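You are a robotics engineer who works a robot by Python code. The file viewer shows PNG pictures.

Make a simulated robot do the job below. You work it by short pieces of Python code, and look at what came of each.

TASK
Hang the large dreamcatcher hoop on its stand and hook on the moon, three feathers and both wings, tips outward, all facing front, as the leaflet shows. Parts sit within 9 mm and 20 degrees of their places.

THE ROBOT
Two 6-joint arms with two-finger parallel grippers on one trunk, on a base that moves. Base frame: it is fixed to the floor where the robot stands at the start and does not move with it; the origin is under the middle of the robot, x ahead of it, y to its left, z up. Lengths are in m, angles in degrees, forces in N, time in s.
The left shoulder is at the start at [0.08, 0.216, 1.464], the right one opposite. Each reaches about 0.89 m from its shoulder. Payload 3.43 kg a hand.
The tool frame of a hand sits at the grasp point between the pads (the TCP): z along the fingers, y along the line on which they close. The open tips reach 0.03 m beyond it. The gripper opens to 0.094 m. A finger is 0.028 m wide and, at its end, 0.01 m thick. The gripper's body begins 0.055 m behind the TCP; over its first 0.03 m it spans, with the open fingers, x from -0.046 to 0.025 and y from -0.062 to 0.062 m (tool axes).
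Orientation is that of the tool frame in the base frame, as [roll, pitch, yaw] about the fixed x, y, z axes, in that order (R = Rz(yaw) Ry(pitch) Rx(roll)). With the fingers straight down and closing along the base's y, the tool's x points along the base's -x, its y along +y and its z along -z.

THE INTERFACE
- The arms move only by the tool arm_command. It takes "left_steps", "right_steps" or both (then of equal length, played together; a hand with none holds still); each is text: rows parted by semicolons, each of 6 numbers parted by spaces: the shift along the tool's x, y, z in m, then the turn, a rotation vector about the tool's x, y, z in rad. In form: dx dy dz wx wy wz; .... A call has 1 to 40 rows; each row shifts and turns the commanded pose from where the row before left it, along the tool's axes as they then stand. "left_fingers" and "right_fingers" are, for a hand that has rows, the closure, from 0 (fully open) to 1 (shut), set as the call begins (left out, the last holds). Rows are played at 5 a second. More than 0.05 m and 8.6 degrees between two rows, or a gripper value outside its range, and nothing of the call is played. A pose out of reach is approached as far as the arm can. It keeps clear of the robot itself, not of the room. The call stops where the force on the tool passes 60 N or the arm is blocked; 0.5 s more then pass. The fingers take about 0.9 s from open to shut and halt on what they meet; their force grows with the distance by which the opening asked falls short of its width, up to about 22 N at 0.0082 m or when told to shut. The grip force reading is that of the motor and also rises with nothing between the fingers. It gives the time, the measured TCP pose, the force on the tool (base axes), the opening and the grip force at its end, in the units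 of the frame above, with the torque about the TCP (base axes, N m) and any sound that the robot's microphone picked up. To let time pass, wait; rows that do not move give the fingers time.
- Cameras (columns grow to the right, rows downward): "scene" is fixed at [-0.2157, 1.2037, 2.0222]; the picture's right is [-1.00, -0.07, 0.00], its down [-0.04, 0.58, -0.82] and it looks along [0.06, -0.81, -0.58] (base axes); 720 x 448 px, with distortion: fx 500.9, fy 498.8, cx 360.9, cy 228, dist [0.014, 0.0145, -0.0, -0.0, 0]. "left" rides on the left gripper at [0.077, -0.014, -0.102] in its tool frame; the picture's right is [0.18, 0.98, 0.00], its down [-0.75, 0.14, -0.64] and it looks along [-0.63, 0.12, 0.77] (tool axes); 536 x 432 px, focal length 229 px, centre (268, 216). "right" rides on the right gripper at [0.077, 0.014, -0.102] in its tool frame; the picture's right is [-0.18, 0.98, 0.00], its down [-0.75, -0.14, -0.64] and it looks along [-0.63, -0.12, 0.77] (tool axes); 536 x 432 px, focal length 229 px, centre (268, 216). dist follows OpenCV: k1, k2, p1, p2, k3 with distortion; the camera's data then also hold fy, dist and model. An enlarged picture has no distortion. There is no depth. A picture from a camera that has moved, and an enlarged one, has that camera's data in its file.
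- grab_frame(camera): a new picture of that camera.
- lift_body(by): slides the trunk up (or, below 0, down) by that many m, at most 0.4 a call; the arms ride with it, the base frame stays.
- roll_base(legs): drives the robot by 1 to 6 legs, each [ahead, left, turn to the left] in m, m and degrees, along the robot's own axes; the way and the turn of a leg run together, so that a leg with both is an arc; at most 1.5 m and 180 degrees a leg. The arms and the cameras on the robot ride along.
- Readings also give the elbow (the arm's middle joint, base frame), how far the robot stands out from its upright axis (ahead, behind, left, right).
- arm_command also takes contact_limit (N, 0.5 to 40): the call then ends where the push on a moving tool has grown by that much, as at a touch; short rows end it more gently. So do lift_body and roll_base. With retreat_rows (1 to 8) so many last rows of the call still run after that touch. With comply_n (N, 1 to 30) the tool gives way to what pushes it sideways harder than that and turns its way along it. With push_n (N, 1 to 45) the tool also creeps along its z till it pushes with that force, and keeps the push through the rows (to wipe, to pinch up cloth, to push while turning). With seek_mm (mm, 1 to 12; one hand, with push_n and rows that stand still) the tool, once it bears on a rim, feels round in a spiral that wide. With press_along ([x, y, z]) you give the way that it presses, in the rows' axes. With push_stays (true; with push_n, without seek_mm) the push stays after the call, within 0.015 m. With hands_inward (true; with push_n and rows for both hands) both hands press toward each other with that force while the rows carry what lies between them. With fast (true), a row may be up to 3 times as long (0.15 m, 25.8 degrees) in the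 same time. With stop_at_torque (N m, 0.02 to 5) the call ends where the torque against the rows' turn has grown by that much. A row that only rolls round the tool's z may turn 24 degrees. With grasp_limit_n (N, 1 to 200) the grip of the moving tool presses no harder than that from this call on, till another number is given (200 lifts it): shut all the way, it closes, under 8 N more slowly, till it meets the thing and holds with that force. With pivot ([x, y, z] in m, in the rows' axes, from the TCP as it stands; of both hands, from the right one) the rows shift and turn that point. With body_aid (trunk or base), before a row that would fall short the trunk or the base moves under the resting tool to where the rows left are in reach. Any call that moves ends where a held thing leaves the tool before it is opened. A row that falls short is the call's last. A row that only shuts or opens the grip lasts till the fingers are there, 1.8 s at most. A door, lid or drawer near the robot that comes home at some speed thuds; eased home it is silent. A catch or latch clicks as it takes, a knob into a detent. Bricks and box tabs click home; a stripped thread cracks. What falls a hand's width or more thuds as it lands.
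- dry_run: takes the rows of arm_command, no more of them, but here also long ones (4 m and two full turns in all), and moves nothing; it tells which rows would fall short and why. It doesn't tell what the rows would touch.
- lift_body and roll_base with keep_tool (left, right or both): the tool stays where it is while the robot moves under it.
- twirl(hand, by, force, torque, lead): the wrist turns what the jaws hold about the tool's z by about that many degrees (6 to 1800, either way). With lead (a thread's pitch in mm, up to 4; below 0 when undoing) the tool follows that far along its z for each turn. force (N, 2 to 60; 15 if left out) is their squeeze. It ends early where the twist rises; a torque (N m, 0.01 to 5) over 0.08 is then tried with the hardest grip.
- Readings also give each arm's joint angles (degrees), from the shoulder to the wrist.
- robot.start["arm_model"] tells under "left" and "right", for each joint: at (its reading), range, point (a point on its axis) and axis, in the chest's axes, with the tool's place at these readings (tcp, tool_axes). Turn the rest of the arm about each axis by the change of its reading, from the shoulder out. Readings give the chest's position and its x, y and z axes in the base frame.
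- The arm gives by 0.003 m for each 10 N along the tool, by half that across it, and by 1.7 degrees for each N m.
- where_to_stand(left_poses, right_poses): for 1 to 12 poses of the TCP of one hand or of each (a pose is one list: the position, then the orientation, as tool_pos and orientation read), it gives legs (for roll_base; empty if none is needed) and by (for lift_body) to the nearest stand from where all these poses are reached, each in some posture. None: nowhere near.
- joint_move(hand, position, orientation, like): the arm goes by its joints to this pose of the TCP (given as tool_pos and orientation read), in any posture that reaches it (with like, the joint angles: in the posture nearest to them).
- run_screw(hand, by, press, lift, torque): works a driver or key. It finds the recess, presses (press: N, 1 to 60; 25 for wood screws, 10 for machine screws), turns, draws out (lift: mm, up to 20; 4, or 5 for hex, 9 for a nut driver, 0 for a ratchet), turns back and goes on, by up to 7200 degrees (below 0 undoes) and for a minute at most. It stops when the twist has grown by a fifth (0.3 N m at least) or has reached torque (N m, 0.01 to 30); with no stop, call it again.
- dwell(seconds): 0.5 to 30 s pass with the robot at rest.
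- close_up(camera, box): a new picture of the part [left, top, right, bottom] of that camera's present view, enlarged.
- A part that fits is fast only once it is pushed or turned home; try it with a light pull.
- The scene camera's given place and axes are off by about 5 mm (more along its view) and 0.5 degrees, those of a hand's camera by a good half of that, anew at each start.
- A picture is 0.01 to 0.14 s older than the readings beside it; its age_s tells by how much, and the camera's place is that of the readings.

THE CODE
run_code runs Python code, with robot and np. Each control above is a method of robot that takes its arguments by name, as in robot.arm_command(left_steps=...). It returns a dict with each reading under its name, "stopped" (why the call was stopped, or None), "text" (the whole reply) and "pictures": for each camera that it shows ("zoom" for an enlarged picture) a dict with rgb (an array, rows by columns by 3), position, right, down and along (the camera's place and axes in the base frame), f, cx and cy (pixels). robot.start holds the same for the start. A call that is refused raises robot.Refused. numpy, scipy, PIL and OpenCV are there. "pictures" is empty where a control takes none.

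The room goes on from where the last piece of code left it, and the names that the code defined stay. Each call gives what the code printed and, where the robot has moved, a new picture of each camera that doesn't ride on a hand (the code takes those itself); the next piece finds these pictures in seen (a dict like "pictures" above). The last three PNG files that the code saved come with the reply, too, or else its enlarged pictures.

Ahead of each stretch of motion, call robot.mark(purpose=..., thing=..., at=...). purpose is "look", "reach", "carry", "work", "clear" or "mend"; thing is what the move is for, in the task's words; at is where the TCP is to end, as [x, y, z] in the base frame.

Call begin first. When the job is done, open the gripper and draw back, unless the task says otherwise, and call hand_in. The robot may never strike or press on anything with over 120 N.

Request:
begin()

```text
The code runs in /workdir/runs/start0.
time: 0.0
left_tool_pos: [0.5751, 0.3517, 0.9981]
left_orientation: [-180.0, 0.0, -179.9]
left_wrist_force: [-0.2, -0.6, -0.4]
left_moment: [-0.01, 0.0, -0.03]
left_gripper_width: 0.0941
left_gripper_force: 0.0
left_joint angles: [15.3, 27.0, 0.0, 78.1, 0.0, -105.1, -15.3]
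left_elbow: [0.2708, 0.2689, 1.1564]
right_tool_pos: [0.3733, -0.4257, 1.0002]
right_orientation: [-179.9, 0.0, 180.0]
right_wrist_force: [0.1, 0.0, 0.5]
right_moment: [0.03, 0.0, 0.01]
right_gripper_width: 0.0941
right_gripper_force: 0.0
right_joint angles: [35.8, 3.3, 0.0, 111.8, 0.0, -115.1, -35.8]
right_elbow: [0.1272, -0.2481, 1.1072]
trunk travel left (down, up): [-0.795, 0.045]
robot x, y, heading: [0.003, -0.0028, 0.1]
stands out: [0.623, 0.332, 0.413, 0.489]
chest position: [-0.0003, -0.0003, 1.4635]
chest axes: [[1.0, 0.0, -0.0002], [0.0, 1.0, 0.0], [0.0002, 0.0, 1.0]]
at 0 s; pictures: scene
```

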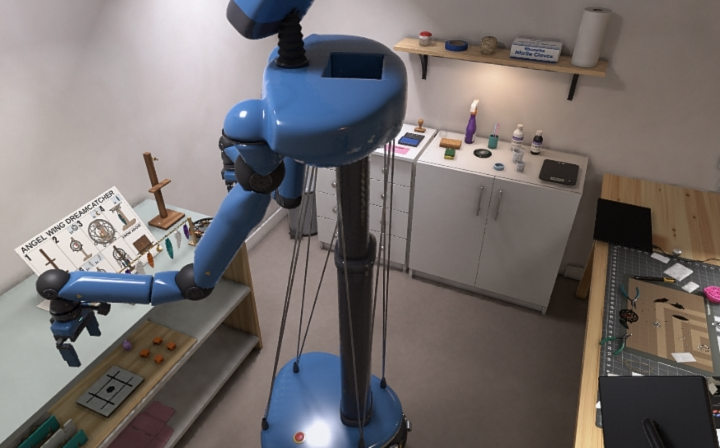

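```python
from PIL import Image
import numpy as np, json
def save(p,name):
    Image.fromarray(p['rgb']).save(name)
print({k:v for k,v in robot.start.items() if k not in('pictures',)})
r=robot.close_up(camera='scene',box=[0,140,240,300]); print(r['text']); save(r['pictures']['zoom'],'z1.png')
for c in ['left','right']:
    r=robot.grab_frame(camera=c); print(r['text']); save(r['pictures'][c],c+'.png'); print({k:v for k,v in r['pictures'][c].items() if k!='rgb'})
```

```text
{'stopped': None, 'text': 'time: 0.0\nleft_tool_pos: [0.5751, 0.3517, 0.9981]\nleft_orientation: [-180.0, 0.0, -179.9]\nleft_wrist_force: [-0.2, -0.6, -0.4]\nleft_moment: [-0.01, 0.0, -0.03]\nleft_gripper_width: 0.0941\nleft_gripper_force: 0.0\nleft_joint angles: [15.3, 27.0, 0.0, 78.1, 0.0, -105.1, -15.3]\nleft_elbow: [0.2708, 0.2689, 1.1564]\nright_tool_pos: [0.3733, -0.4257, 1.0002]\nright_orientation: [-179.9, 0.0, 180.0]\nright_wrist_force: [0.1, 0.0, 0.5]\nright_moment: [0.03, 0.0, 0.01]\nright_gripper_width: 0.0941\nright_gripper_force: 0.0\nright_joint angles: [35.8, 3.3, 0.0, 111.8, 0.0, -115.1, -35.8]\nright_elbow: [0.1272, -0.2481, 1.1072]\ntrunk travel left (down, up): [-0.795, 0.045]\nrobot x, y, heading: [0.003, -0.0028, 0.1]\nstands out: [0.623, 0.332, 0.413, 0.489]\nchest position: [-0.0003, -0.0003, 1.4635]\nchest axes: [[1.0, 0.0, -0.0002], [0.0, 1.0, 0.0], [0.0002, 0.0, 1.0]]', 'time': 0.0, 'left_tool_pos': [0.5751, 0.3517, 0.9981], 'left_orientation': [-180.0, 0.0, -179.9], 'left_wrist_force': [-0.2, -0.6, -0.4], 'left_moment': [-0.01, 0.0, -0.03], 'left_gripper_width': 0.0941, 'left_gripper_force': 0.0, 'left_joint angles': [15.3, 27.0, 0.0, 78.1, 0.0, -105.1, -15.3], 'left_elbow': [0.2708, 0.2689, 1.1564], 'right_tool_pos': [0.3733, -0.4257, 1.0002], 'right_orientation': [-179.9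, 0.0, 180.0], 'right_wrist_force': [0.1, 0.0, 0.5], 'right_moment': [0.03, 0.0, 0.01], 'right_gripper_width': 0.0941, 'right_gripper_force': 0.0, 'right_joint angles': [35.8, 3.3, 0.0, 111.8, 0.0, -115.1, -35.8], 'right_elbow': [0.1272, -0.2481, 1.1072], 'trunk travel left (down, up)': [-0.795, 0.045], 'robot x, y, heading': [0.003, -0.0028, 0.1], 'stands out': [0.623, 0.332, 0.413, 0.489], 'chest position': [-0.0003, -0.0003, 1.4635], 'chest axes': [[1.0, 0.0, -0.0002], [0.0, 1.0, 0.0], [0.0002, 0.0, 1.0]], 'arm_model': {'left': {'at': [15.28, 27.03, 0.0, 78.11, 0.0, -105.14, -15.27], 'range': [[-107.0, 107.0], [-66.0, 124.0], [0.0, 0.0], [2.0, 147.0], [-164.0, 164.0], [-115.0, 115.0], [-172.0, 172.0]], 'point': [[0.0797, 0.2156, 0.1021], [0.0797, 0.2156, 0.0002], [0.1274, 0.2287, -0.0966], [0.2704, 0.2677, -0.3058], [0.3744, 0.2961, -0.3149], [0.5755, 0.351, -0.2585], [0.5755, 0.351, -0.3285]], 'axis': [[-0.0002, 0.0, 1.0], [0.2635, -0.9647, 0.0001], [0.0, 0.0, 0.0], [0.2635, -0.9647, 0.0001], [-0.9311, -0.2543, -0.2615], [0.2635, -0.9647, 0.0], [-0.0002, 0.0, 1.0]], 'slides': [False, False, False, False, False, False, False], 'tcp': [0.5755, 0.351, -0.4635], 'tool_axes': [[-1.0, 0.0, -0.0002], [0.0, 1.0, 0.0], [0.0002, 0.0, -1.0]]}, 'right': {'at': [35.76, 3.3, 0.0, 111.77, 0.0, -115.06, -35.75], 'range': [[-107.0, 107.0], [-66.0, 124.0], [0.0, 0.0], [2.0, 147.0], [-164.0, 164.0], [-115.0, 115.0], [-172.0, 172.0]], 'point': [[0.0797, -0.2156, 0.1021], [0.0797, -0.2156, 0.0002], [0.0848, -0.2193, -0.1083], [0.1267, -0.2494, -0.3595], [0.2141, -0.3123, -0.3499], [0.3728, -0.4267, -0.2584], [0.3728, -0.4267, -0.3284]], 'axis': [[0.0002, 0.0, -1.0], [-0.5844, -0.8115, -0.0001], [0.0, 0.0, 0.0], [-0.5844, -0.8115, -0.0001], [0.735, -0.5293, 0.4238], [-0.5844, -0.8115, -0.0001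], [0.0002, -0.0001, -1.0]], 'slides': [False, False, False, False, False, False, False], 'tcp': [0.3728, -0.4267, -0.4634], 'tool_axes': [[-1.0, 0.0001, -0.0002], [0.0001, 1.0, -0.0001], [0.0002, -0.0001, -1.0]]}}}
2.80 times; it has an f, cx and cy of its own
taken
{'position': array([0.4989, 0.3368, 1.102 ]), 'right': array([-1.845e-01,  9.828e-01,  6.000e-04]), 'down': array([0.7541, 0.1412, 0.6413]), 'along': array([ 0.6303,  0.1189, -0.7672]), 'f': 228.9, 'cx': 268.0, 'cy': 216.0, 'age_s': 0.05}
taken
{'position': array([ 0.2945, -0.4116,  1.1008]), 'right': array([0.1852, 0.9827, 0.0016]), 'down': array([ 0.7534, -0.143 ,  0.6418]), 'along': array([ 0.6309, -0.1177, -0.7669]), 'f': 228.9, 'cx': 268.0, 'cy': 216.0, 'age_s': 0.026}
at 0 s; pictures: z1.png, left.png, right.png
```

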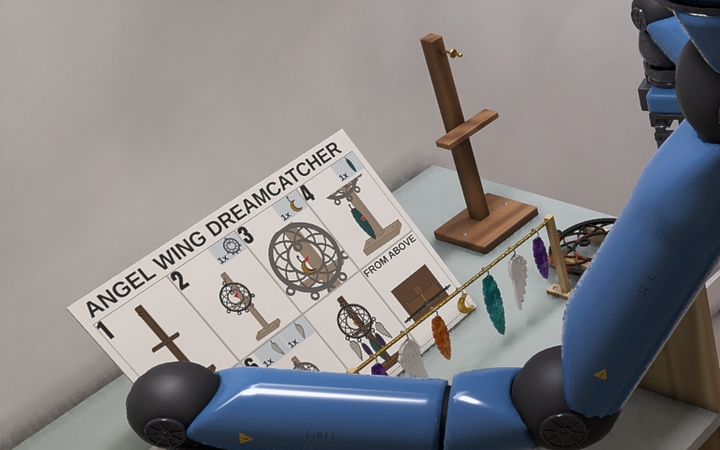

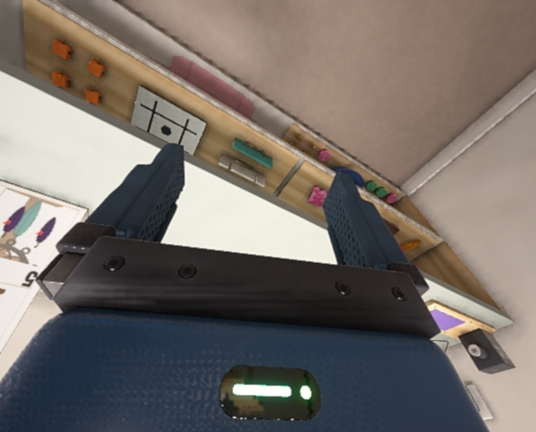

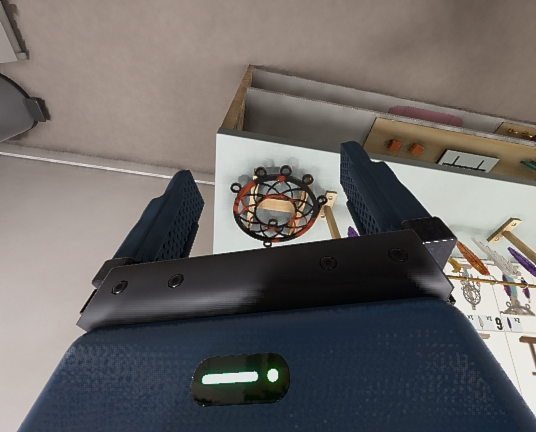

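```python
def zoom(cam,box,name):
    r=robot.close_up(camera=cam,box=box); p=r['pictures']['zoom']; save(p,name); return p
zs1=zoom('scene',[10,175,130,280],'z1.png')
zs2=zoom('scene',[110,140,230,260],'z2.png')
zr1=zoom('right',[215,145,345,260],'z3.png')
for p in (zs1,zs2,zr1): print({k:v for k,v in p.items() if k!='rgb'}, p['rgb'].shape)
```

```text
{'position': array([-0.2157,  1.2037,  2.0222]), 'right': array([-0.9975, -0.0704,  0.    ]), 'down': array([-0.0407,  0.5764, -0.8162]), 'along': array([ 0.0575, -0.8141, -0.5778]), 'f': 2145.0, 'cx': 1574.9, 'cy': 227.0, 'age_s': 0.09} (450, 720, 3)
{'position': array([-0.2157,  1.2037,  2.0222]), 'right': array([-0.9975, -0.0704,  0.    ]), 'down': array([-0.0407,  0.5764, -0.8162]), 'along': array([ 0.0575, -0.8141, -0.5778]), 'f': 1872.8, 'cx': 1071.1, 'cy': 329.8, 'age_s': 0.09} (450, 720, 3)
{'position': array([ 0.2945, -0.4116,  1.1008]), 'right': array([0.1852, 0.9827, 0.0016]), 'down': array([ 0.7534, -0.143 ,  0.6418]), 'along': array([ 0.6309, -0.1177, -0.7669]), 'f': 859.7, 'cx': 222.9, 'cy': 266.7, 'age_s': 0.026} (432, 536, 3)
at 0 s; pictures: z1.png, z2.png, z3.png
```

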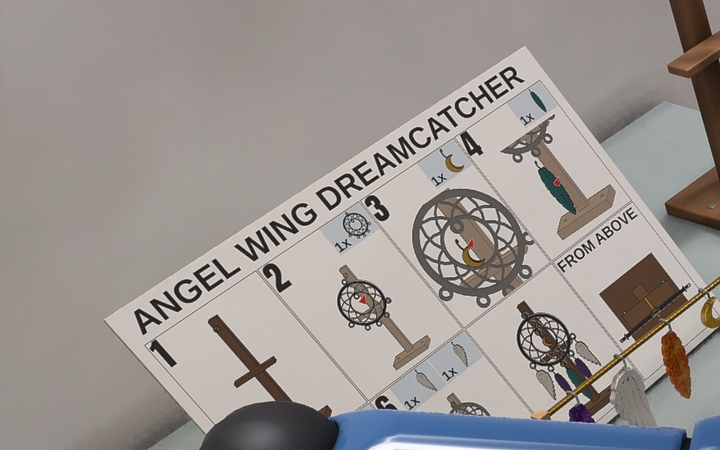

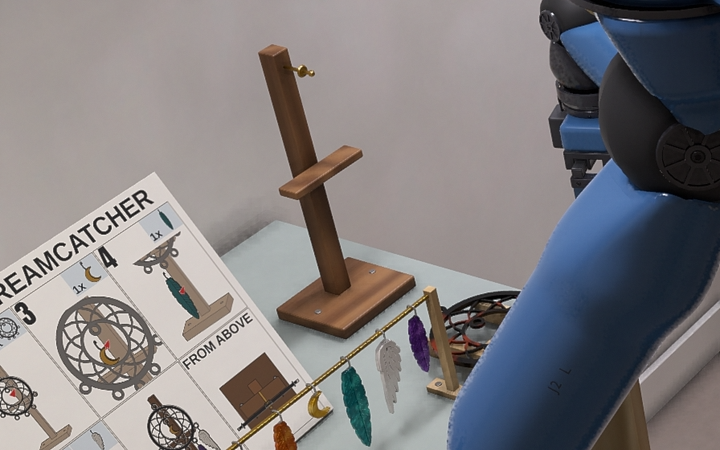

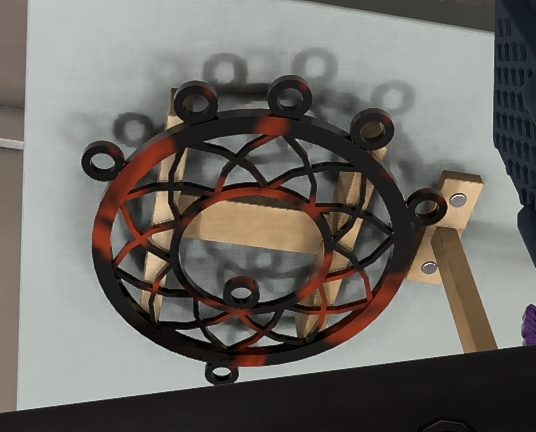

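```python
zr2=zoom('right',[420,200,536,330],'z1.png')
zl1=zoom('left',[0,165,110,310],'z2.png')
zs3=zoom('scene',[100,215,200,285],'z3.png')
```

```text
at 0 s; pictures: z1.png, z2.png, z3.png
```

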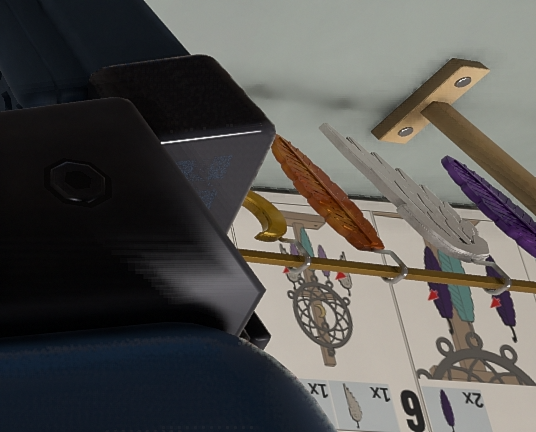

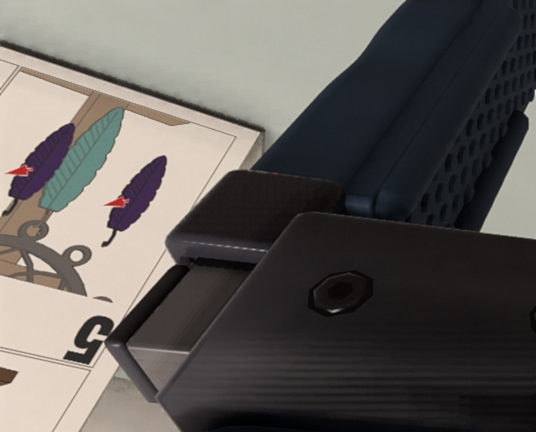

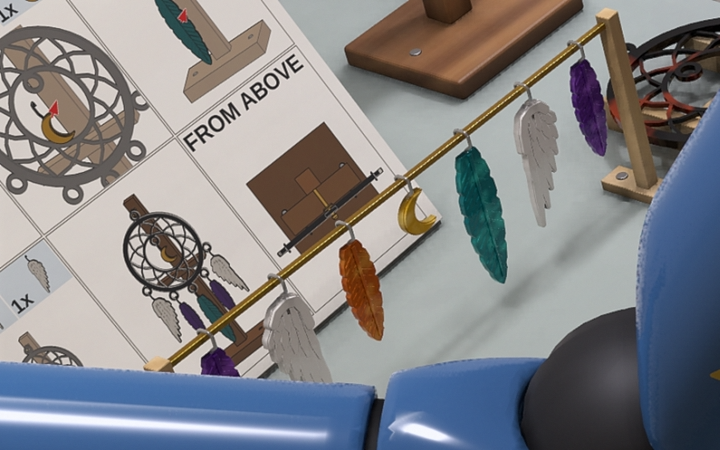

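```python
from scipy.spatial.transform import Rotation as Rot
np.set_printoptions(precision=4,suppress=True)
def ray(p,u,v):
    d=np.array(p['along'])+np.array(p['right'])*(u-p['cx'])/p['f']+np.array(p['down'])*(v-p['cy'])/p['f']
    return np.array(p['position'],float), d/np.linalg.norm(d)
def tri(*obs):
    A=np.zeros((3,3));b=np.zeros(3);rs=[]
    for p,u,v in obs:
        o,d=ray(p,u,v);M=np.eye(3)-np.outer(d,d);A+=M;b+=M@o;rs.append((o,d))
    X=np.linalg.solve(A,b)
    return X,[round(float(np.linalg.norm(np.cross(X-o,d))),4) for o,d in rs]
def proj(p,X):
    X=np.asarray(X,float)-np.array(p['position'])
    z=X@np.array(p['along'])
    return np.stack([p['cx']+p['f']*(X@np.array(p['right']))/z,p['cy']+p['f']*(X@np.array(p['down']))/z],-1)
def onz(p,u,v,z):
    o,d=ray(p,u,v);return o+d*(z-o[2])/d[2]
def onplane(p,u,v,P,n):
    o,d=ray(p,u,v);return o+d*((np.array(P)-o)@n)/(d@n)
print('screw',tri((zs3,622,177),(zr1,429,267)),tri((zs3,622,177),(zr1,458,200)))
print('orange tip',tri((zs3,381,339),(zr2,273,137)))
print('orange hook',tri((zs3,343,224),(zr2,397,280)))
print('wing hook',tri((zs3,274,277),(zr2,500,290)))
print('moon hook',tri((zs3,401,180),(zr2,299,271)))
print('inner ring',tri((zs3,688,72),(zr1,240,293)))
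```

```text
screw (array([ 0.5756, -0.3649,  0.7957]), [0.0091, 0.0091]) (array([ 0.5558, -0.3501,  0.7983]), [0.0242, 0.0242])
orange tip (array([ 0.6344, -0.1513,  0.8377]), [0.0075, 0.0075])
orange hook (array([ 0.6361, -0.1503,  0.9205]), [0.0077, 0.0077])
wing hook (array([ 0.654 , -0.1022,  0.92  ]), [0.0079, 0.0079])
moon hook (array([ 0.6212, -0.1935,  0.9199]), [0.0072, 0.0072])
inner ring (array([ 0.5587, -0.453 ,  0.8151]), [0.0097, 0.0097])
at 0 s; pictures: none, as the robot has not moved
```

```python
def zoom2(cam,box,name,s=2):
    r=robot.close_up(camera=cam,box=box); p=r['pictures']['zoom']
    im=Image.fromarray(p['rgb']); im=im.resize((im.width*s,im.height*s),Image.LANCZOS); im.save(name); print(r['text'],p['f'],p['cx'],p['cy']); return p
za=zoom2('scene',[70,205,160,275],'z1.png')
zb=zoom2('scene',[125,148,215,232],'z2.png')
zc=zoom2('scene',[130,205,220,270],'z3.png')
```

```text
6.42 times; it has an f, cx and cy of its own 3214.9 1930.4 148.0
5.34 times; it has an f, cx and cy of its own 2676.0 1376.6 428.4
6.90 times; it has an f, cx and cy of its own 3457.8 1639.6 159.2
at 0 s; pictures: z1.png, z2.png, z3.png
```

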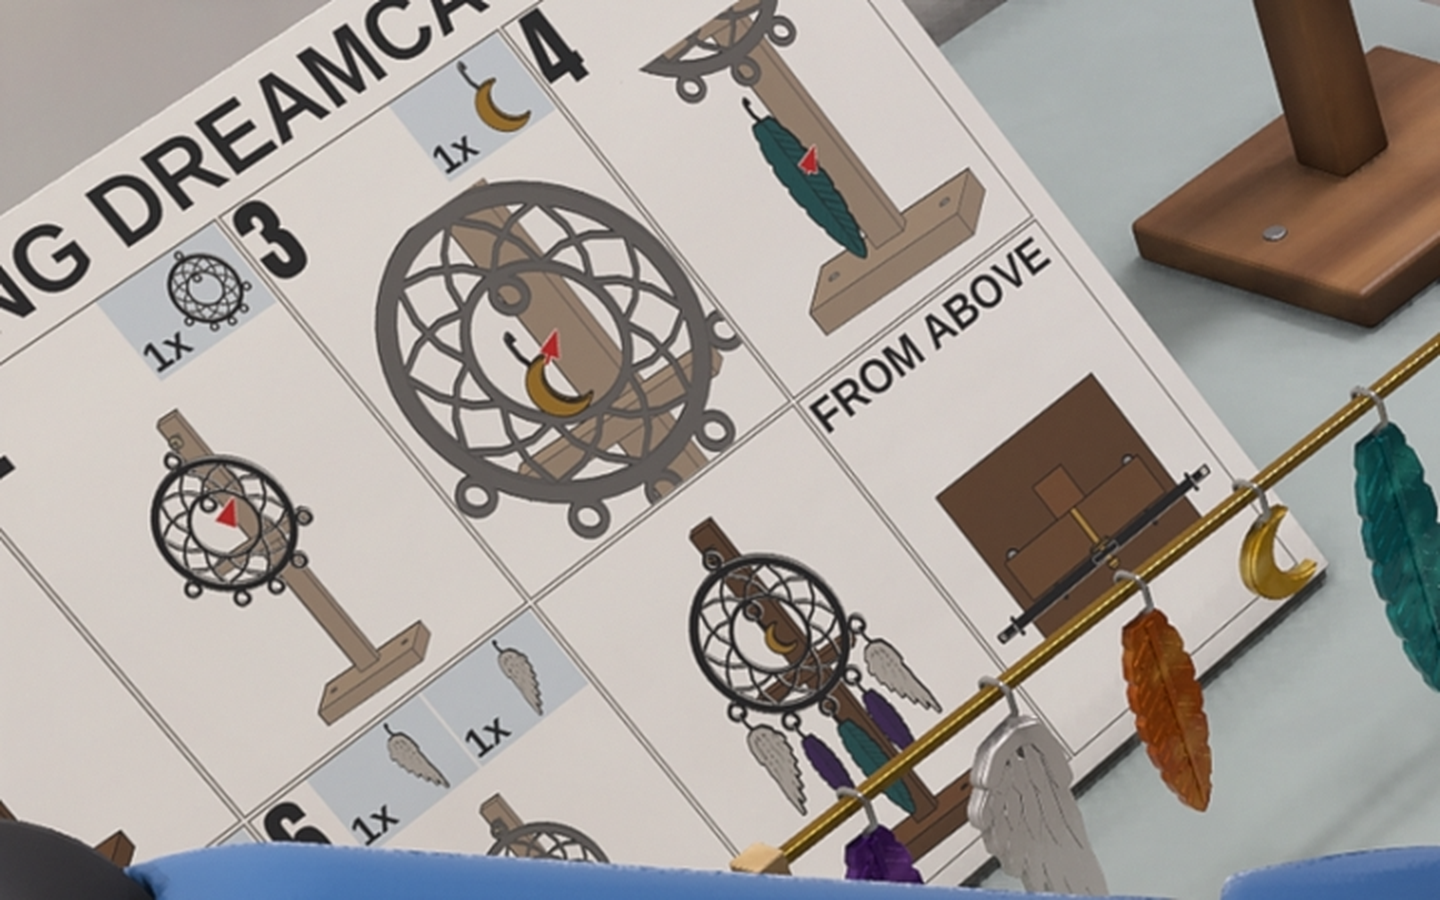

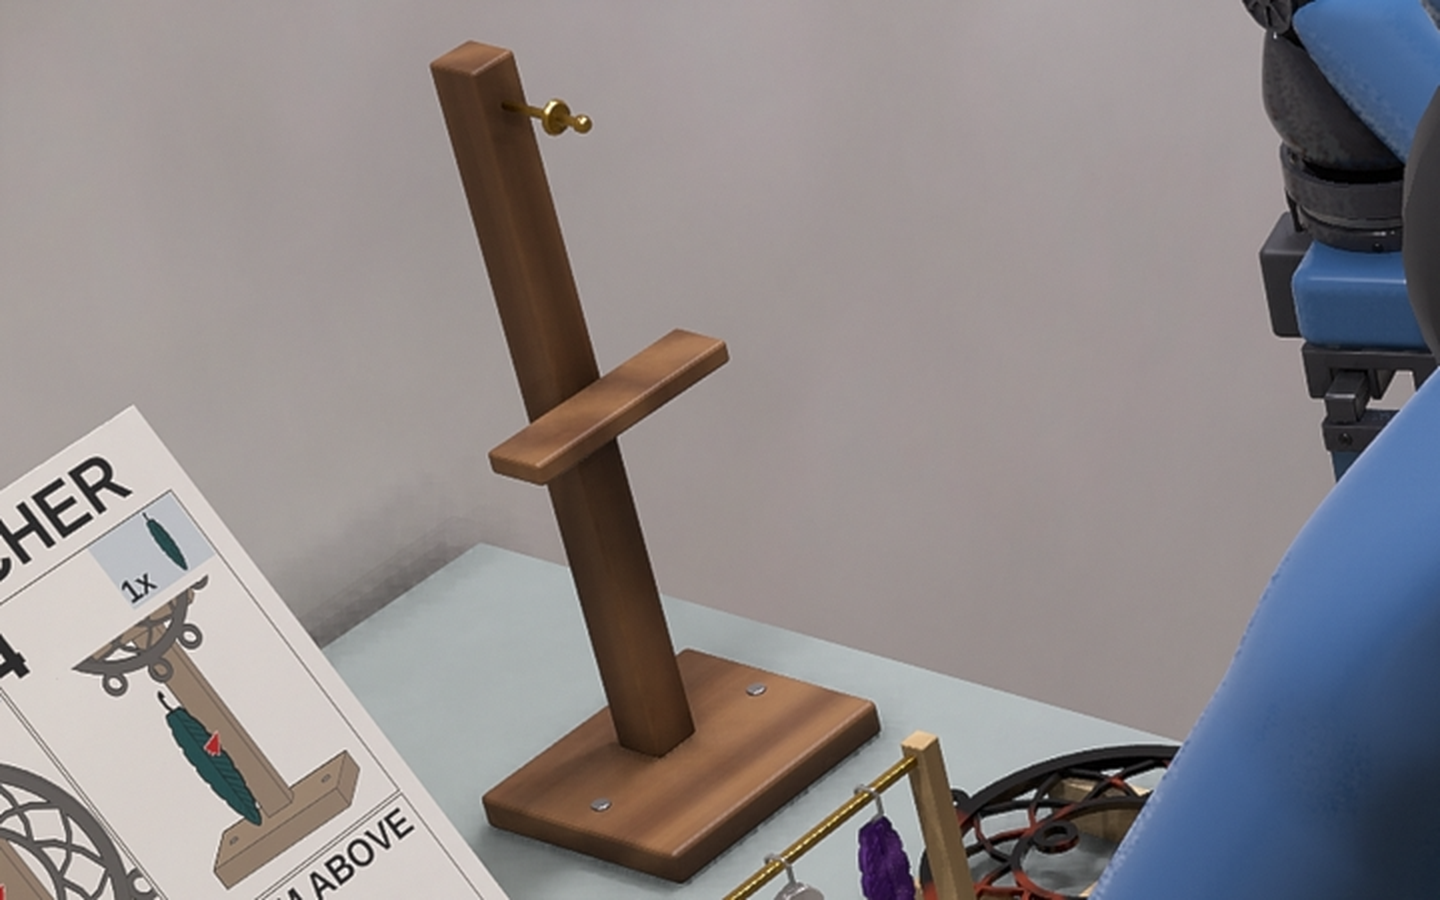

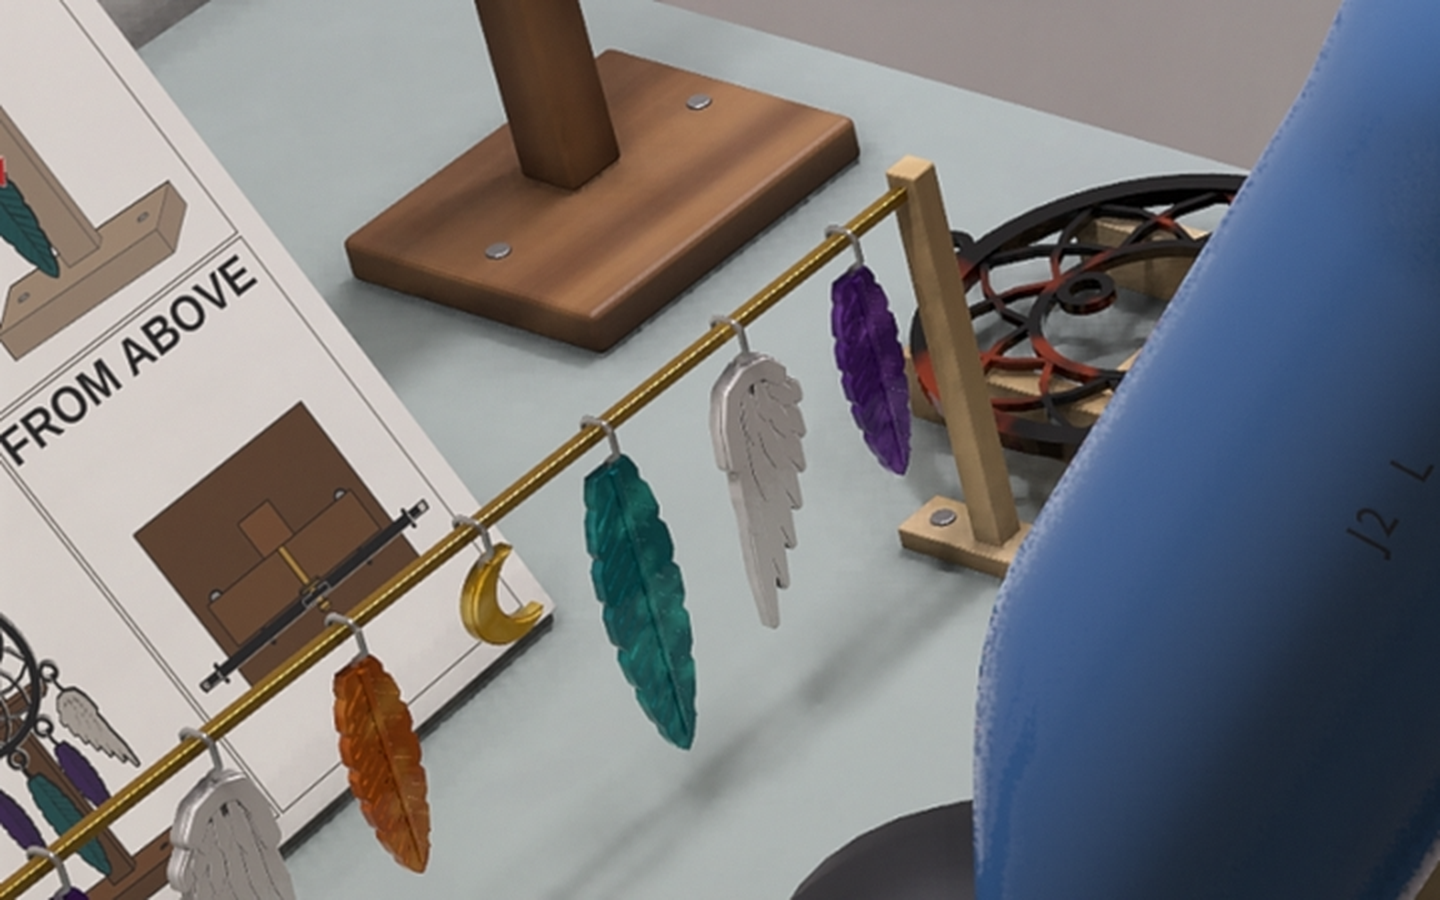

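```python
zt=0.79
B=[onz(zb,u/2,v/2,zt) for u,v in [(487,823),(684,884),(880,731)]]
print(B, np.linalg.norm(B[0]-B[1]),np.linalg.norm(B[1]-B[2]), np.degrees(np.arctan2(*(B[0]-B[1])[[1,0]])), np.degrees(np.arctan2(*(B[1]-B[2])[[1,0]])))
# post
Pb=[onz(zb,u/2,v/2,zt+0.016) for u,v in [(620,745),(660,756),(694,735)]]; print('post',Pb)
fw=(B[0]-B[1]);fw/=np.linalg.norm(fw); lf=np.cross([0,0,1],fw)
pc=(Pb[1]+Pb[2])/2
for nm,(u,v) in dict(pegroot=(508,106),collar=(556,117),ball=(583,124)).items():
    X=onplane(zb,u/2,v/2,pc,lf);print(nm,X,(X-pc)@fw)
for nm,(u,v) in dict(tl=(470,76),tr=(514,54),barL=(489,456),barR=(680,329)).items():
    X=onplane(zb,u/2,v/2,pc,fw);print(nm,X,(X-pc)@lf)
# rail
for nm,(u,v) in dict(r0=(903,194),p1=(843,238),w1=(730,326),teal=(598,428),moon=(470,527),orange=(345,625),w2=(199,740),p2=(45,858)).items():
    print(nm,onz(zc,u/2,v/2,0.92))
# table
print('table far corner',onz(zb,480/2,543/2,zt))
S=robot.start['pictures']['scene']
print('table corners',onz(S,246,238,zt), onz(S,100,345,zt))
```

```text
[array([ 0.8174, -0.4917,  0.79  ]), array([ 0.7222, -0.4562,  0.79  ]), array([ 0.6833, -0.5676,  0.79  ])] 0.10165014317720461 0.1179455226442375 -20.456266216539653 70.77476415411611
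post [array([ 0.7732, -0.5272,  0.806 ]), array([ 0.7539, -0.5207,  0.806 ]), array([ 0.746 , -0.5364,  0.806 ])]
pegroot [ 0.748  -0.5278  1.0953] -0.0021116774007504746
collar [ 0.7261 -0.5196  1.0957] -0.025520120069817215
ball [ 0.7139 -0.5151  1.0956] -0.03849407936627526
tl [ 0.754  -0.5179  1.1125] 0.011383872019750892
tr [ 0.7462 -0.5386  1.1114] -0.010718574172473381
barL [ 0.7673 -0.482   0.9696] 0.04965307435985279
barR [ 0.731  -0.5794  0.9711] -0.054326359212087234
r0 [ 0.5691 -0.3627  0.92  ]
p1 [ 0.5782 -0.3401  0.92  ]
w1 [ 0.5941 -0.2962  0.92  ]
teal [ 0.612  -0.2473  0.92  ]
moon [ 0.6286 -0.2017  0.92  ]
orange [ 0.644  -0.1582  0.92  ]
w2 [ 0.6612 -0.1093  0.92  ]
p2 [ 0.6792 -0.0612  0.92  ]
table far corner [ 0.9087 -0.6983  0.79  ]
table corners [ 0.3765 -0.4274  0.79  ] [0.6944 0.173  0.79  ]
at 0 s; pictures: none, as the robot has not moved
```

```python
zh=zoom2('right',[225,158,335,252],'z1.png')
zf=zoom2('scene',[25,290,125,380],'z2.png')
zg=zoom2('left',[70,130,220,270],'z3.png')
```

```text
4.60 times; it has an f, cx and cy of its own 1051.8 212.9 266.6
4.99 times; it has an f, cx and cy of its own 2500.5 1775.9 -307.9
3.09 times; it has an f, cx and cy of its own 706.2 647.5 265.4
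at 0 s; pictures: z1.png, z2.png, z3.png
```

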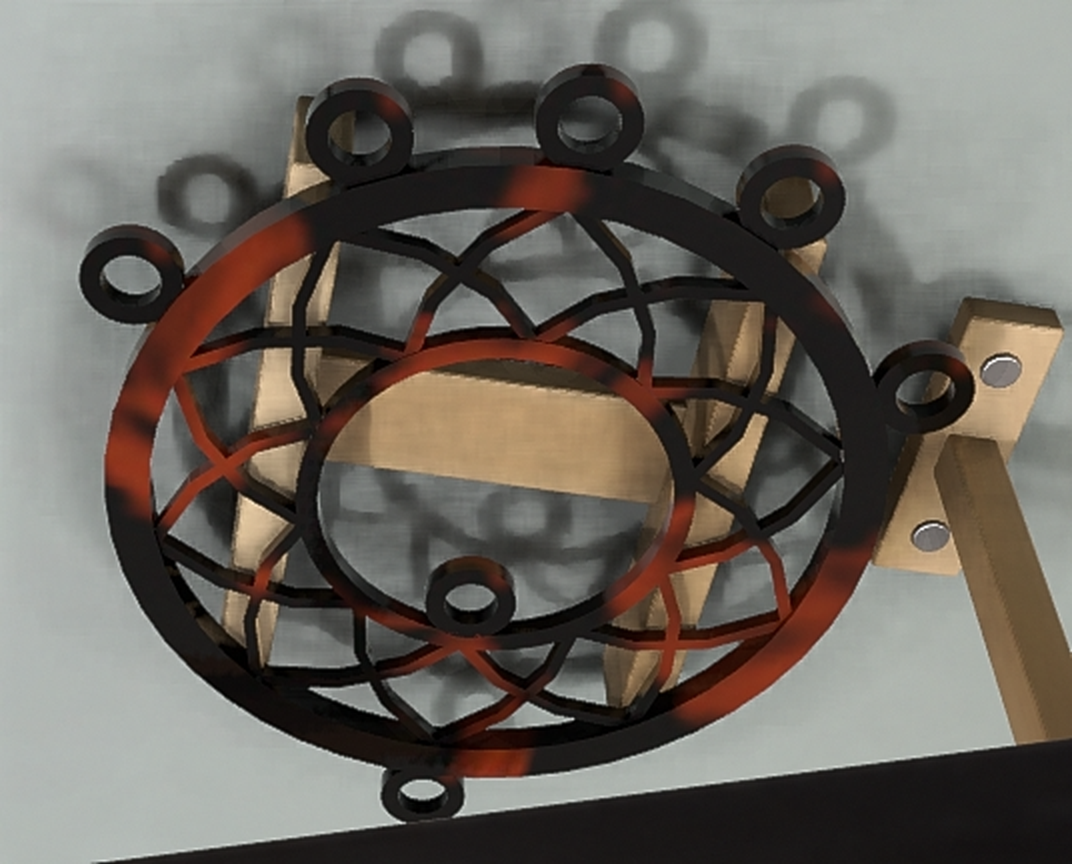

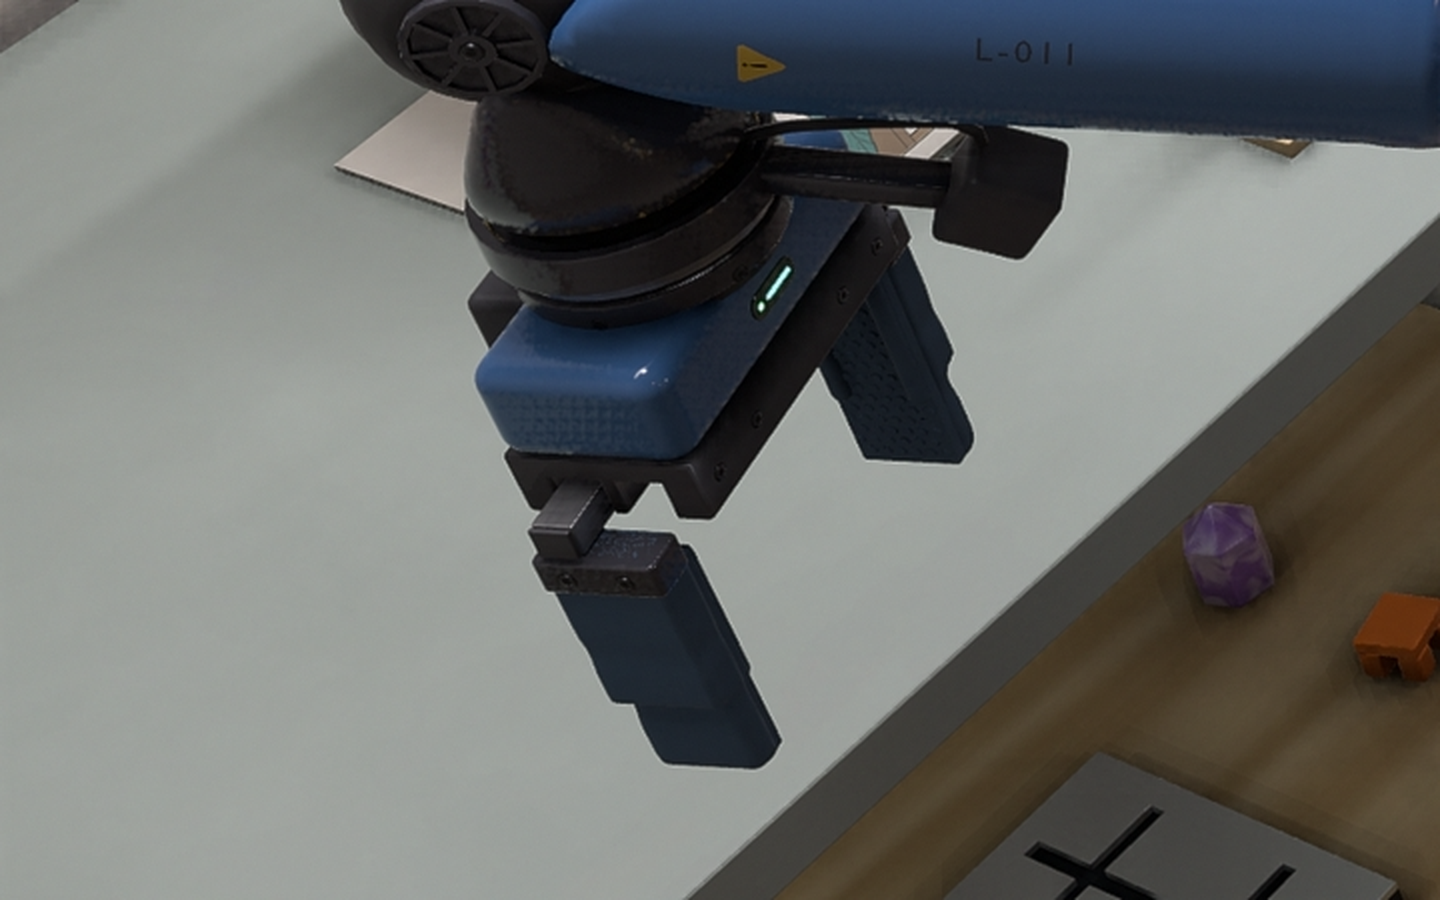

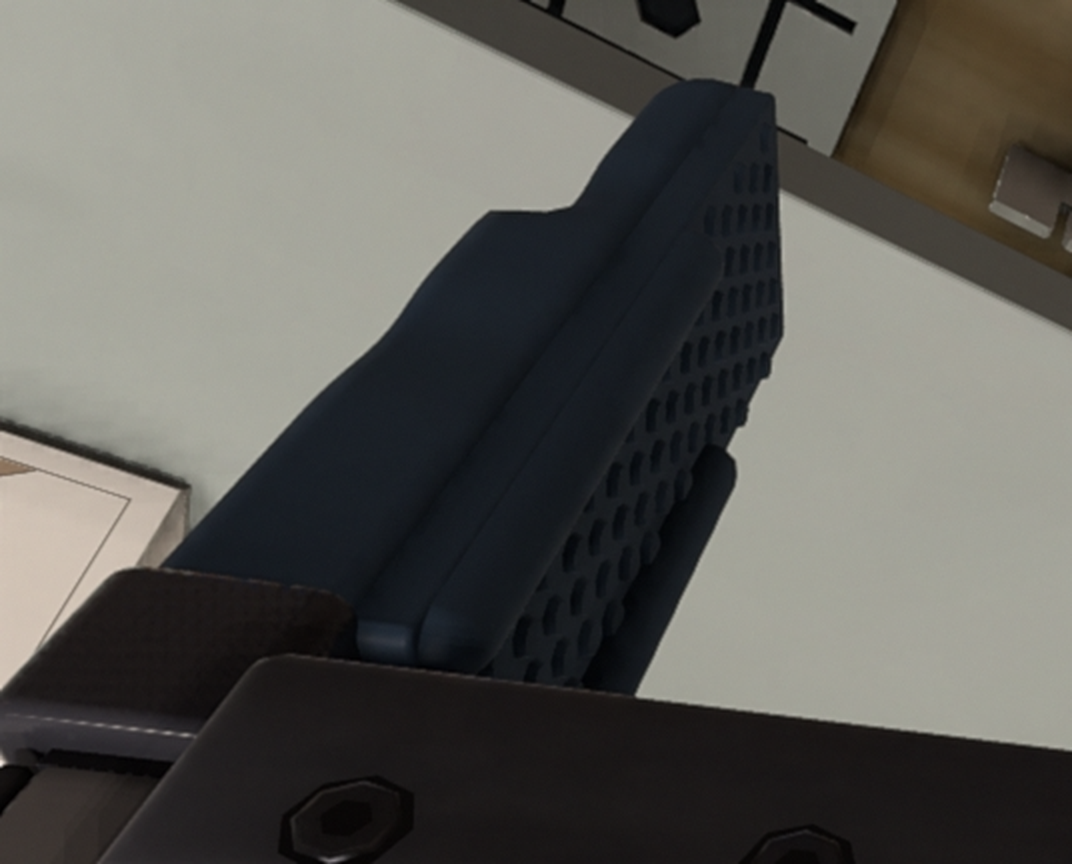

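```python
from scipy.optimize import least_squares
rings={'R2':(131,279),'R1':(359,137),'C':(590,124),'L1':(791,201),'L2':(923,392),'in':(471,601),'top':(423,797)}
rim_in=[(152,470),(200,335),(330,240),(520,208),(700,258),(810,360),(843,470),(815,590),(700,695),(500,750),(300,705),(190,605)]
inn_in=[(321,490),(360,410),(500,359),(620,400),(672,490),(620,590),(380,585)]
for z in (0.815,0.83):
    P={k:onz(zh,u/2,v/2,z) for k,(u,v) in rings.items()}
    def circ(pts):
        Q=np.array([onz(zh,u/2,v/2,z)[:2] for u,v in pts])
        s=least_squares(lambda x:np.linalg.norm(Q-x[:2],axis=1)-x[2],[*Q.mean(0),0.05]);return s.x,s.fun
    c,res=circ(rim_in);print(z,'rim',c,res);print('inner',circ(inn_in))
    for k,X in P.items():
        d=X[:2]-c[:2];print(k,X,np.linalg.norm(d).round(4),np.degrees(np.arctan2(d[1],d[0])).round(1))
```

```text
0.815 rim [ 0.526  -0.4422  0.0606] [-0.0004  0.0008  0.0006 -0.0001 -0.0005 -0.0005 -0.0003  0.0008  0.0001
  0.0002 -0.     -0.0007]
inner (array([ 0.5244, -0.4416,  0.0302]), array([ 0.0008,  0.0005, -0.0002, -0.0008,  0.0002,  0.0008, -0.0013]))
R2 [ 0.4684 -0.4922  0.815 ] 0.0763 -139.1
R1 [ 0.45   -0.4509  0.815 ] 0.0765 -173.5
C [ 0.4544 -0.4158  0.815 ] 0.0763 159.8
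L1 [ 0.4736 -0.3867  0.815 ] 0.0763 133.4
L2 [ 0.5148 -0.3678  0.815 ] 0.0753 98.6
in [ 0.547  -0.4504  0.815 ] 0.0225 -21.2
top [ 0.5964 -0.4686  0.815 ] 0.0752 -20.6
0.83 rim [ 0.5139 -0.4406  0.0575] [-0.0004  0.0008  0.0006 -0.0001 -0.0005 -0.0004 -0.0003  0.0007  0.0001
  0.0002 -0.     -0.0007]
inner (array([ 0.5123, -0.4401,  0.0286]), array([ 0.0007,  0.0005, -0.0002, -0.0007,  0.0002,  0.0007, -0.0012]))
R2 [ 0.4593 -0.4879  0.83  ] 0.0723 -139.1
R1 [ 0.4419 -0.4488  0.83  ] 0.0725 -173.5
C [ 0.446  -0.4156  0.83  ] 0.0723 159.8
L1 [ 0.4642 -0.388   0.83  ] 0.0723 133.4
L2 [ 0.5033 -0.3701  0.83  ] 0.0713 98.6
in [ 0.5337 -0.4483  0.83  ] 0.0213 -21.2
top [ 0.5806 -0.4656  0.83  ] 0.0712 -20.6
at 0 s; pictures: none, as the robot has not moved
```

```python
AM=robot.start['arm_model']
def fk(side,q,chest=np.array([0,0,1.4635]),pts=False):
    m=AM[side];R=np.eye(3);t=np.zeros(3);J=[]
    for i in range(7):
        a=np.array(m['axis'][i]);p=np.array(m['point'][i]);J.append(R@p+t+chest)
        if np.linalg.norm(a)<.5: continue
        Ri=Rot.from_rotvec(a/np.linalg.norm(a)*np.radians(q[i]-m['at'][i])).as_matrix()
        t=R@(p-Ri@p)+t;R=R@Ri
    P=R@np.array(m['tcp'])+t+chest;Rt=R@np.array(m['tool_axes']).T
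    return (P,Rt,J) if pts else (P,Rt)
def ik(side,P,R,q0,chest=np.array([0,0,1.4635])):
    m=AM[side];idx=[0,1,3,4,5,6];lo=np.array([m['range'][i][0] for i in idx]);hi=np.array([m['range'][i][1] for i in idx])
    def full(x):
        q=np.zeros(7);q[idx]=x;return q
    def f(x):
        p,r=fk(side,full(x),chest);return np.r_[p-P,0.2*Rot.from_matrix(r@R.T).as_rotvec()]
    s=least_squares(f,np.clip(np.array(q0,float)[idx],lo+.01,hi-.01),bounds=(lo,hi),x_scale=50)
    return full(s.x),np.linalg.norm(s.fun)
def Rtool(yaw,tilt):
    # tilt: degrees below level; camera (tool x) on the under/near side
    f=np.array([np.cos(np.radians(yaw)),np.sin(np.radians(yaw)),0]);up=np.array([0,0,1.])
    z=f*np.cos(np.radians(tilt))-up*np.sin(np.radians(tilt));y=np.cross(up,f);x=np.cross(y,z)
    return np.stack([x,y,z],1)
YAW=-20.3
fw=np.array([np.cos(np.radians(YAW)),np.sin(np.radians(YAW)),0]);lf=np.cross([0,0,1],fw);up=np.array([0,0,1.])
q0=robot.start['right_joint angles']
def tcp_from_tip(Q,R,d=0.024): return np.array(Q)-R[:,2]*d
for dz in (0,-0.08,-0.15,-0.25):
    ch=np.array([0,0,1.4635+dz]);print('dz',dz)
    T={'hoop pick':(np.array([0.523,-0.442,0.82])-lf*0.047,90),'hoop hang':(np.array([0.715,-0.517,1.015])-lf*0.047,0)}
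    for tl in (15,30):
        T.update({f'p1 {tl}':([0.572,-0.335,0.875],tl),f'p2 {tl}':([0.672,-0.056,0.875],tl),f'teal hang {tl}':([0.715,-0.517,0.88],tl),f'moon hang {tl}':([0.715,-0.517,1.01],tl)})
    for k,(Q,tl) in T.items():
        R=Rtool(YAW,tl);q,e=ik('right',tcp_from_tip(Q,R),R,[10,20,0,80,0,-30,0],ch);print('  ',k,q.round(0),round(e,4))
```

```text
dz 0
   hoop pick [ 32.  29.   0.  47.  -0. -76. -12.] 0.0
   hoop hang [ 33.  27.   0.  43. -34.  24.  32.] 0.0
   p1 15 [   9.   -4.    0.   69. -129.  -15.  133.] 0.0
   p2 15 [ -31.   35.    0.   12. -106.  -50.  133.] 0.0091
   teal hang 15 [ 27.  38.   0.  12. -17.  22.  13.] 0.0257
   moon hang 15 [ 28.  22.   0.  61.  40. -11. -42.] 0.0
   p1 30 [  9.  -4.   0.  81. -30. -19.  34.] 0.0
   p2 30 [-29.  26.   0.  40. -71. -44.  95.] 0.0
   teal hang 30 [  27.   41.    0.   12.  133.   -8. -137.] 0.0058
   moon hang 30 [ 27.  25.   0.  67.  11. -33. -13.] 0.0
dz -0.08
   hoop pick [ 32.  25.   0.  68.  -0. -93. -12.] 0.0
   hoop hang [ 33.  22.   0.  67. -84.  13.  83.] 0.0
   p1 15 [  9.  -9.   0.  90. -61. -13.  63.] 0.0
   p2 15 [-32.  19.   0.  55. -83. -50.  98.] 0.0
   teal hang 15 [  28.   26.    0.   45.  115.   -8. -117.] 0.0
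   moon hang 15 [ 28.  21.   0.  78.  17. -25. -18.] 0.0
   p1 30 [  9.  -7.   0.  98. -18. -33.  20.] 0.0
   p2 30 [-29.  19.   0.  66. -56. -53.  72.] 0.0
   teal hang 30 [ 27.  27.   0.  55.  16. -23. -18.] 0.0
   moon hang 30 [ 27.  26.   0.  80.   8. -46.  -9.] 0.0
dz -0.15
   hoop pick [  32.   25.    0.   80.   -0. -105.  -12.] 0.0
   hoop hang [ 33.  21.   0.  80.  50. -17. -48.] 0.0
   p1 15 [  9. -11.   0. 104. -32. -22.  33.] 0.0
   p2 15 [-32.  16.   0.  73. -72. -53.  79.] 0.0
   teal hang 15 [ 28.  22.   0.  66.  30. -14. -31.] 0.0
   moon hang 15 [ 28.  22.   0.  88.  12. -36. -12.] 0.0
   p1 30 [  9.  -7.   0. 111. -13. -45.  15.] 0.0
   p2 30 [-29.  18.   0.  80. -49. -61.  59.] 0.0
   teal hang 30 [ 27.  25.   0.  71.  10. -36. -12.] 0.0
   moon hang 30 [ 27.  29.   0.  88.   7. -57.  -7.] 0.0
dz -0.25
   hoop pick [  32.   28.    0.   92.   -0. -115.  -12.] 0.022
   hoop hang [ 33.  25.   0.  93.  27. -30. -23.] 0.0
   p1 15 [  9.  -9.   0. 121. -18. -39.  18.] 0.0
   p2 15 [-32.  16.   0.  91. -61. -60.  60.] 0.0
   teal hang 15 [ 28.  21.   0.  84.  14. -31. -14.] 0.0
   moon hang 15 [ 28.  28.   0.  98.   9. -52.  -8.] 0.0
   p1 30 [  9.  -2.   0. 125. -11. -63.  10.] 0.0
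   p2 30 [-29.  21.   0.  94. -44. -73.  46.] 0.0
   teal hang 30 [ 27.  27.   0.  85.   8. -53.  -8.] 0.0
   moon hang 30 [ 27.  36.   0.  95.   6. -72.  -6.] 0.0
at 0 s; pictures: none, as the robot has not moved
```

```python
from scipy.spatial.transform import Slerp, RotationSpline
from scipy.interpolate import CubicSpline, PchipInterpolator
def Rread(o): return Rot.from_euler('xyz',o,degrees=True).as_matrix()
last=robot.start
CMD={'right':(np.array(last['right_tool_pos']),Rread(last['right_orientation'])),'left':(np.array(last['left_tool_pos']),Rread(last['left_orientation']))}
def meas(side='right',r=None):
    r=r or last;return np.array(r[side+'_tool_pos']),Rread(r[side+'_orientation'])
def path(start,vias,v=0.03,w=6.0,n=None,ease=True):
    ps=[start]+list(vias);P=np.array([p for p,_ in ps]);Rs=Rot.from_matrix(np.array([r for _,r in ps]))
    seg=[max(np.linalg.norm(P[i+1]-P[i])/v,np.degrees((Rs[i].inv()*Rs[i+1]).magnitude())/w,1e-3) for i in range(len(ps)-1)]
    T=np.r_[0,np.cumsum(seg)]
    if n is None: n=max(1,int(np.ceil(T[-1]*(1.3 if ease else 1))))
    s=np.arange(1,n+1)/n
    if ease and n>2:
        a=0.25;k=1/(1-a)
        s=np.where(s<a,k*s*s/(2*a),np.where(s>1-a,1-k*(1-s)**2/(2*a),k*(s-a/2)))
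    t=np.clip(s*T[-1],0,T[-1])
    Pp=PchipInterpolator(T,P)(t) if len(ps)>2 else P[0]+np.outer(s,P[1]-P[0])
    if len(ps)>2:
        rv=(Rs[0].inv()*Rs).as_rotvec();Rr=Rs[0]*Rot.from_rotvec(PchipInterpolator(T,rv)(t))
    else: Rr=Slerp(T,Rs)(t)
    return [(Pp[i],Rr[i].as_matrix()) for i in range(n)]
def rows(start,poses):
    out=[];p,R=start
    for p2,R2 in poses:
        d=R.T@(p2-p);w=Rot.from_matrix(R.T@R2).as_rotvec()
        assert np.linalg.norm(d)<0.05 and np.degrees(np.linalg.norm(w))<8.6,(d,w)
        out.append(' '.join('%.6f'%x for x in np.r_[d,w]));p,R=p2,R2
    return '; '.join(out)
def show(r,side='right'):
    print('t',r['time'],'stopped',r['stopped'],'| pos',r[side+'_tool_pos'],'ori',r[side+'_orientation'],'F',r[side+'_wrist_force'],'w',r[side+'_gripper_width'],'gf',r[side+'_gripper_force'],'\n q',r[side+'_joint angles'],'chest',r['chest position'])
    for l in r['text'].split('\n'):
        if not any(l.startswith(k) for k in ('time','left_','right_','trunk tr','robot x','stands out','chest')): print('  *',l)
LOG=[]
def play(poses,side='right',fingers=None,**kw):
    global last
    a={side+'_steps':rows(CMD[side],poses)}
    if fingers is not None:a[side+'_fingers']=float(fingers)
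    r=robot.arm_command(**a,**kw);last=r;show(r,side)
    CMD[side]=poses[-1] if r['stopped'] is None else meas(side,r)
    pm,Rm=meas(side,r);print(' meas-cmd mm',((pm-poses[-1][0])*1000).round(1),'deg',np.degrees(Rot.from_matrix(Rm@poses[-1][1].T).as_rotvec()).round(2))
    LOG.append((poses[-1],{k:v for k,v in r.items() if k!='pictures'}))
    return r
def go(vias,side='right',fingers=None,v=0.03,w=6.0,n=None,hold=0,**kw):
    ps=path(CMD[side],vias,v,w,n);ps+= [ps[-1]]*hold
    return play(ps,side,fingers,**kw)
def clos(width): return float(np.clip(1-width/0.094,0,1))
def simq(poses,q,chest,side='right'):
    for p,R in poses:
        q,e=ik(side,p,R,q,chest);print(p.round(3),q.round(0),round(e,4))
    return q
Rz90=Rot.from_euler('z',-90,degrees=True).as_matrix()
Rpick=Rtool(YAW,90)@Rz90; Rhang=Rtool(YAW,0)@Rz90
print(Rpick, -lf)
for z,dz in [(1.0,0),(1.03,0),(0.88,-.12),(0.84,-.12),(0.84,-.15),(0.84,-.17)]:
    print(z,dz,ik('right',np.array([0.471,-0.423,z]),Rpick,[30,20,0,80,0,-100,-100],np.array([0,0,1.4635+dz])))
for dz in (-.12,-.15,-.18):
    print(dz,ik('right',np.array([0.715,-0.517,0.96])-0.024*fw,Rhang,[30,20,0,80,20,-30,-100],np.array([0,0,1.4635+dz])))
```

```text
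[[-0.3469 -0.9379  0.    ]
 [-0.9379  0.3469 -0.    ]
 [-0.     -0.     -1.    ]] [-0.3469 -0.9379  0.    ]
1.0 0 (array([  27.9177,   15.6384,    0.    ,   95.5463,   -0.0008, -111.1881,
        -97.6137]), np.float64(1.5882022234069555e-07))
1.03 0 (array([  27.9172,   16.5507,    0.    ,   99.3808,   -0.0013, -115.    ,
        -97.6135]), np.float64(0.004218686318063969))
0.88 -0.12 (array([  27.9177,   15.6384,    0.    ,   95.5463,   -0.0008, -111.1881,
        -97.6137]), np.float64(1.588205180474687e-07))
0.84 -0.12 (array([  27.9181,   14.4042,    0.    ,   89.9808,   -0.0007, -104.3885,
        -97.614 ]), np.float64(1.365647657775549e-09))
0.84 -0.15 (array([  27.9178,   15.2624,    0.    ,   94.2377,   -0.0008, -109.5036,
        -97.6138]), np.float64(1.8596935477633556e-09))
0.84 -0.17 (array([  27.9176,   16.0582,    0.    ,   96.8018,   -0.0008, -112.8635,
        -97.6136]), np.float64(1.504378928050634e-08))
-0.12 (array([  27.6624,   19.7354,    0.    ,   69.0151,   81.946 ,   -7.1018,
       -172.    ]), np.float64(0.008639634996945856))
-0.15 (array([  27.8335,   19.6361,    0.    ,   72.5642,   73.8082,   -7.8427,
       -163.6635]), np.float64(1.357101176535938e-08))
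-0.18 (array([  27.8267,   19.4774,    0.    ,   78.1805,   44.7545,  -10.7217,
       -134.2501]), np.float64(5.063440114671348e-10))
at 0 s; pictures: none, as the robot has not moved
```

```python
L0=robot.grab_frame(camera='left')['pictures']['left'];R0=robot.grab_frame(camera='right')['pictures']['right']
for u,v in [(0,72),(150,141),(320,224),(460,292),(510,322)]:
    X=onz(L0,u,v,0.79);print('L edge',X,X@fw,X@lf)
for u,v in [(217,134),(340,155),(530,185),(213,250)]:
    X=onz(R0,u,v,0.79);print('R edge',X,X@fw,X@lf)
pl=CMD['left'][0];print('left hand',pl@fw,(pl+[0.046,-0.062,0])@fw)
Image.fromarray(L0['rgb']).resize((1072,864)).save('z1.png')
```

```text
L edge [0.598  0.0383 0.79  ] 0.5475311240824347 0.24338887117138988
L edge [0.6516 0.1983 0.79  ] 0.5422892819464902 0.4120225825601608
L edge [0.7565 0.4822 0.79  ] 0.5421815166051938 0.7147258086693906
L edge [0.9079 0.8947 0.79  ] 0.5411117206751728 1.1540713985235138
L edge [1.0201 1.1496 0.79  ] 0.5579034364925362 1.4321005911875642
R edge [ 0.3942 -0.5006  0.79  ] 0.54333864117807 -0.3327231913933424
R edge [ 0.4564 -0.3355  0.79  ] 0.5444695849163695 -0.15631899963544607
R edge [ 0.5648 -0.0372  0.79  ] 0.542567778623958 0.16109153991298514
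R edge [ 0.6175 -0.5851  0.79  ] 0.7821212668143993 -0.33450981116875145
left hand 0.4173626576369882 0.48201555902667736
at 0 s; pictures: z1.png
```

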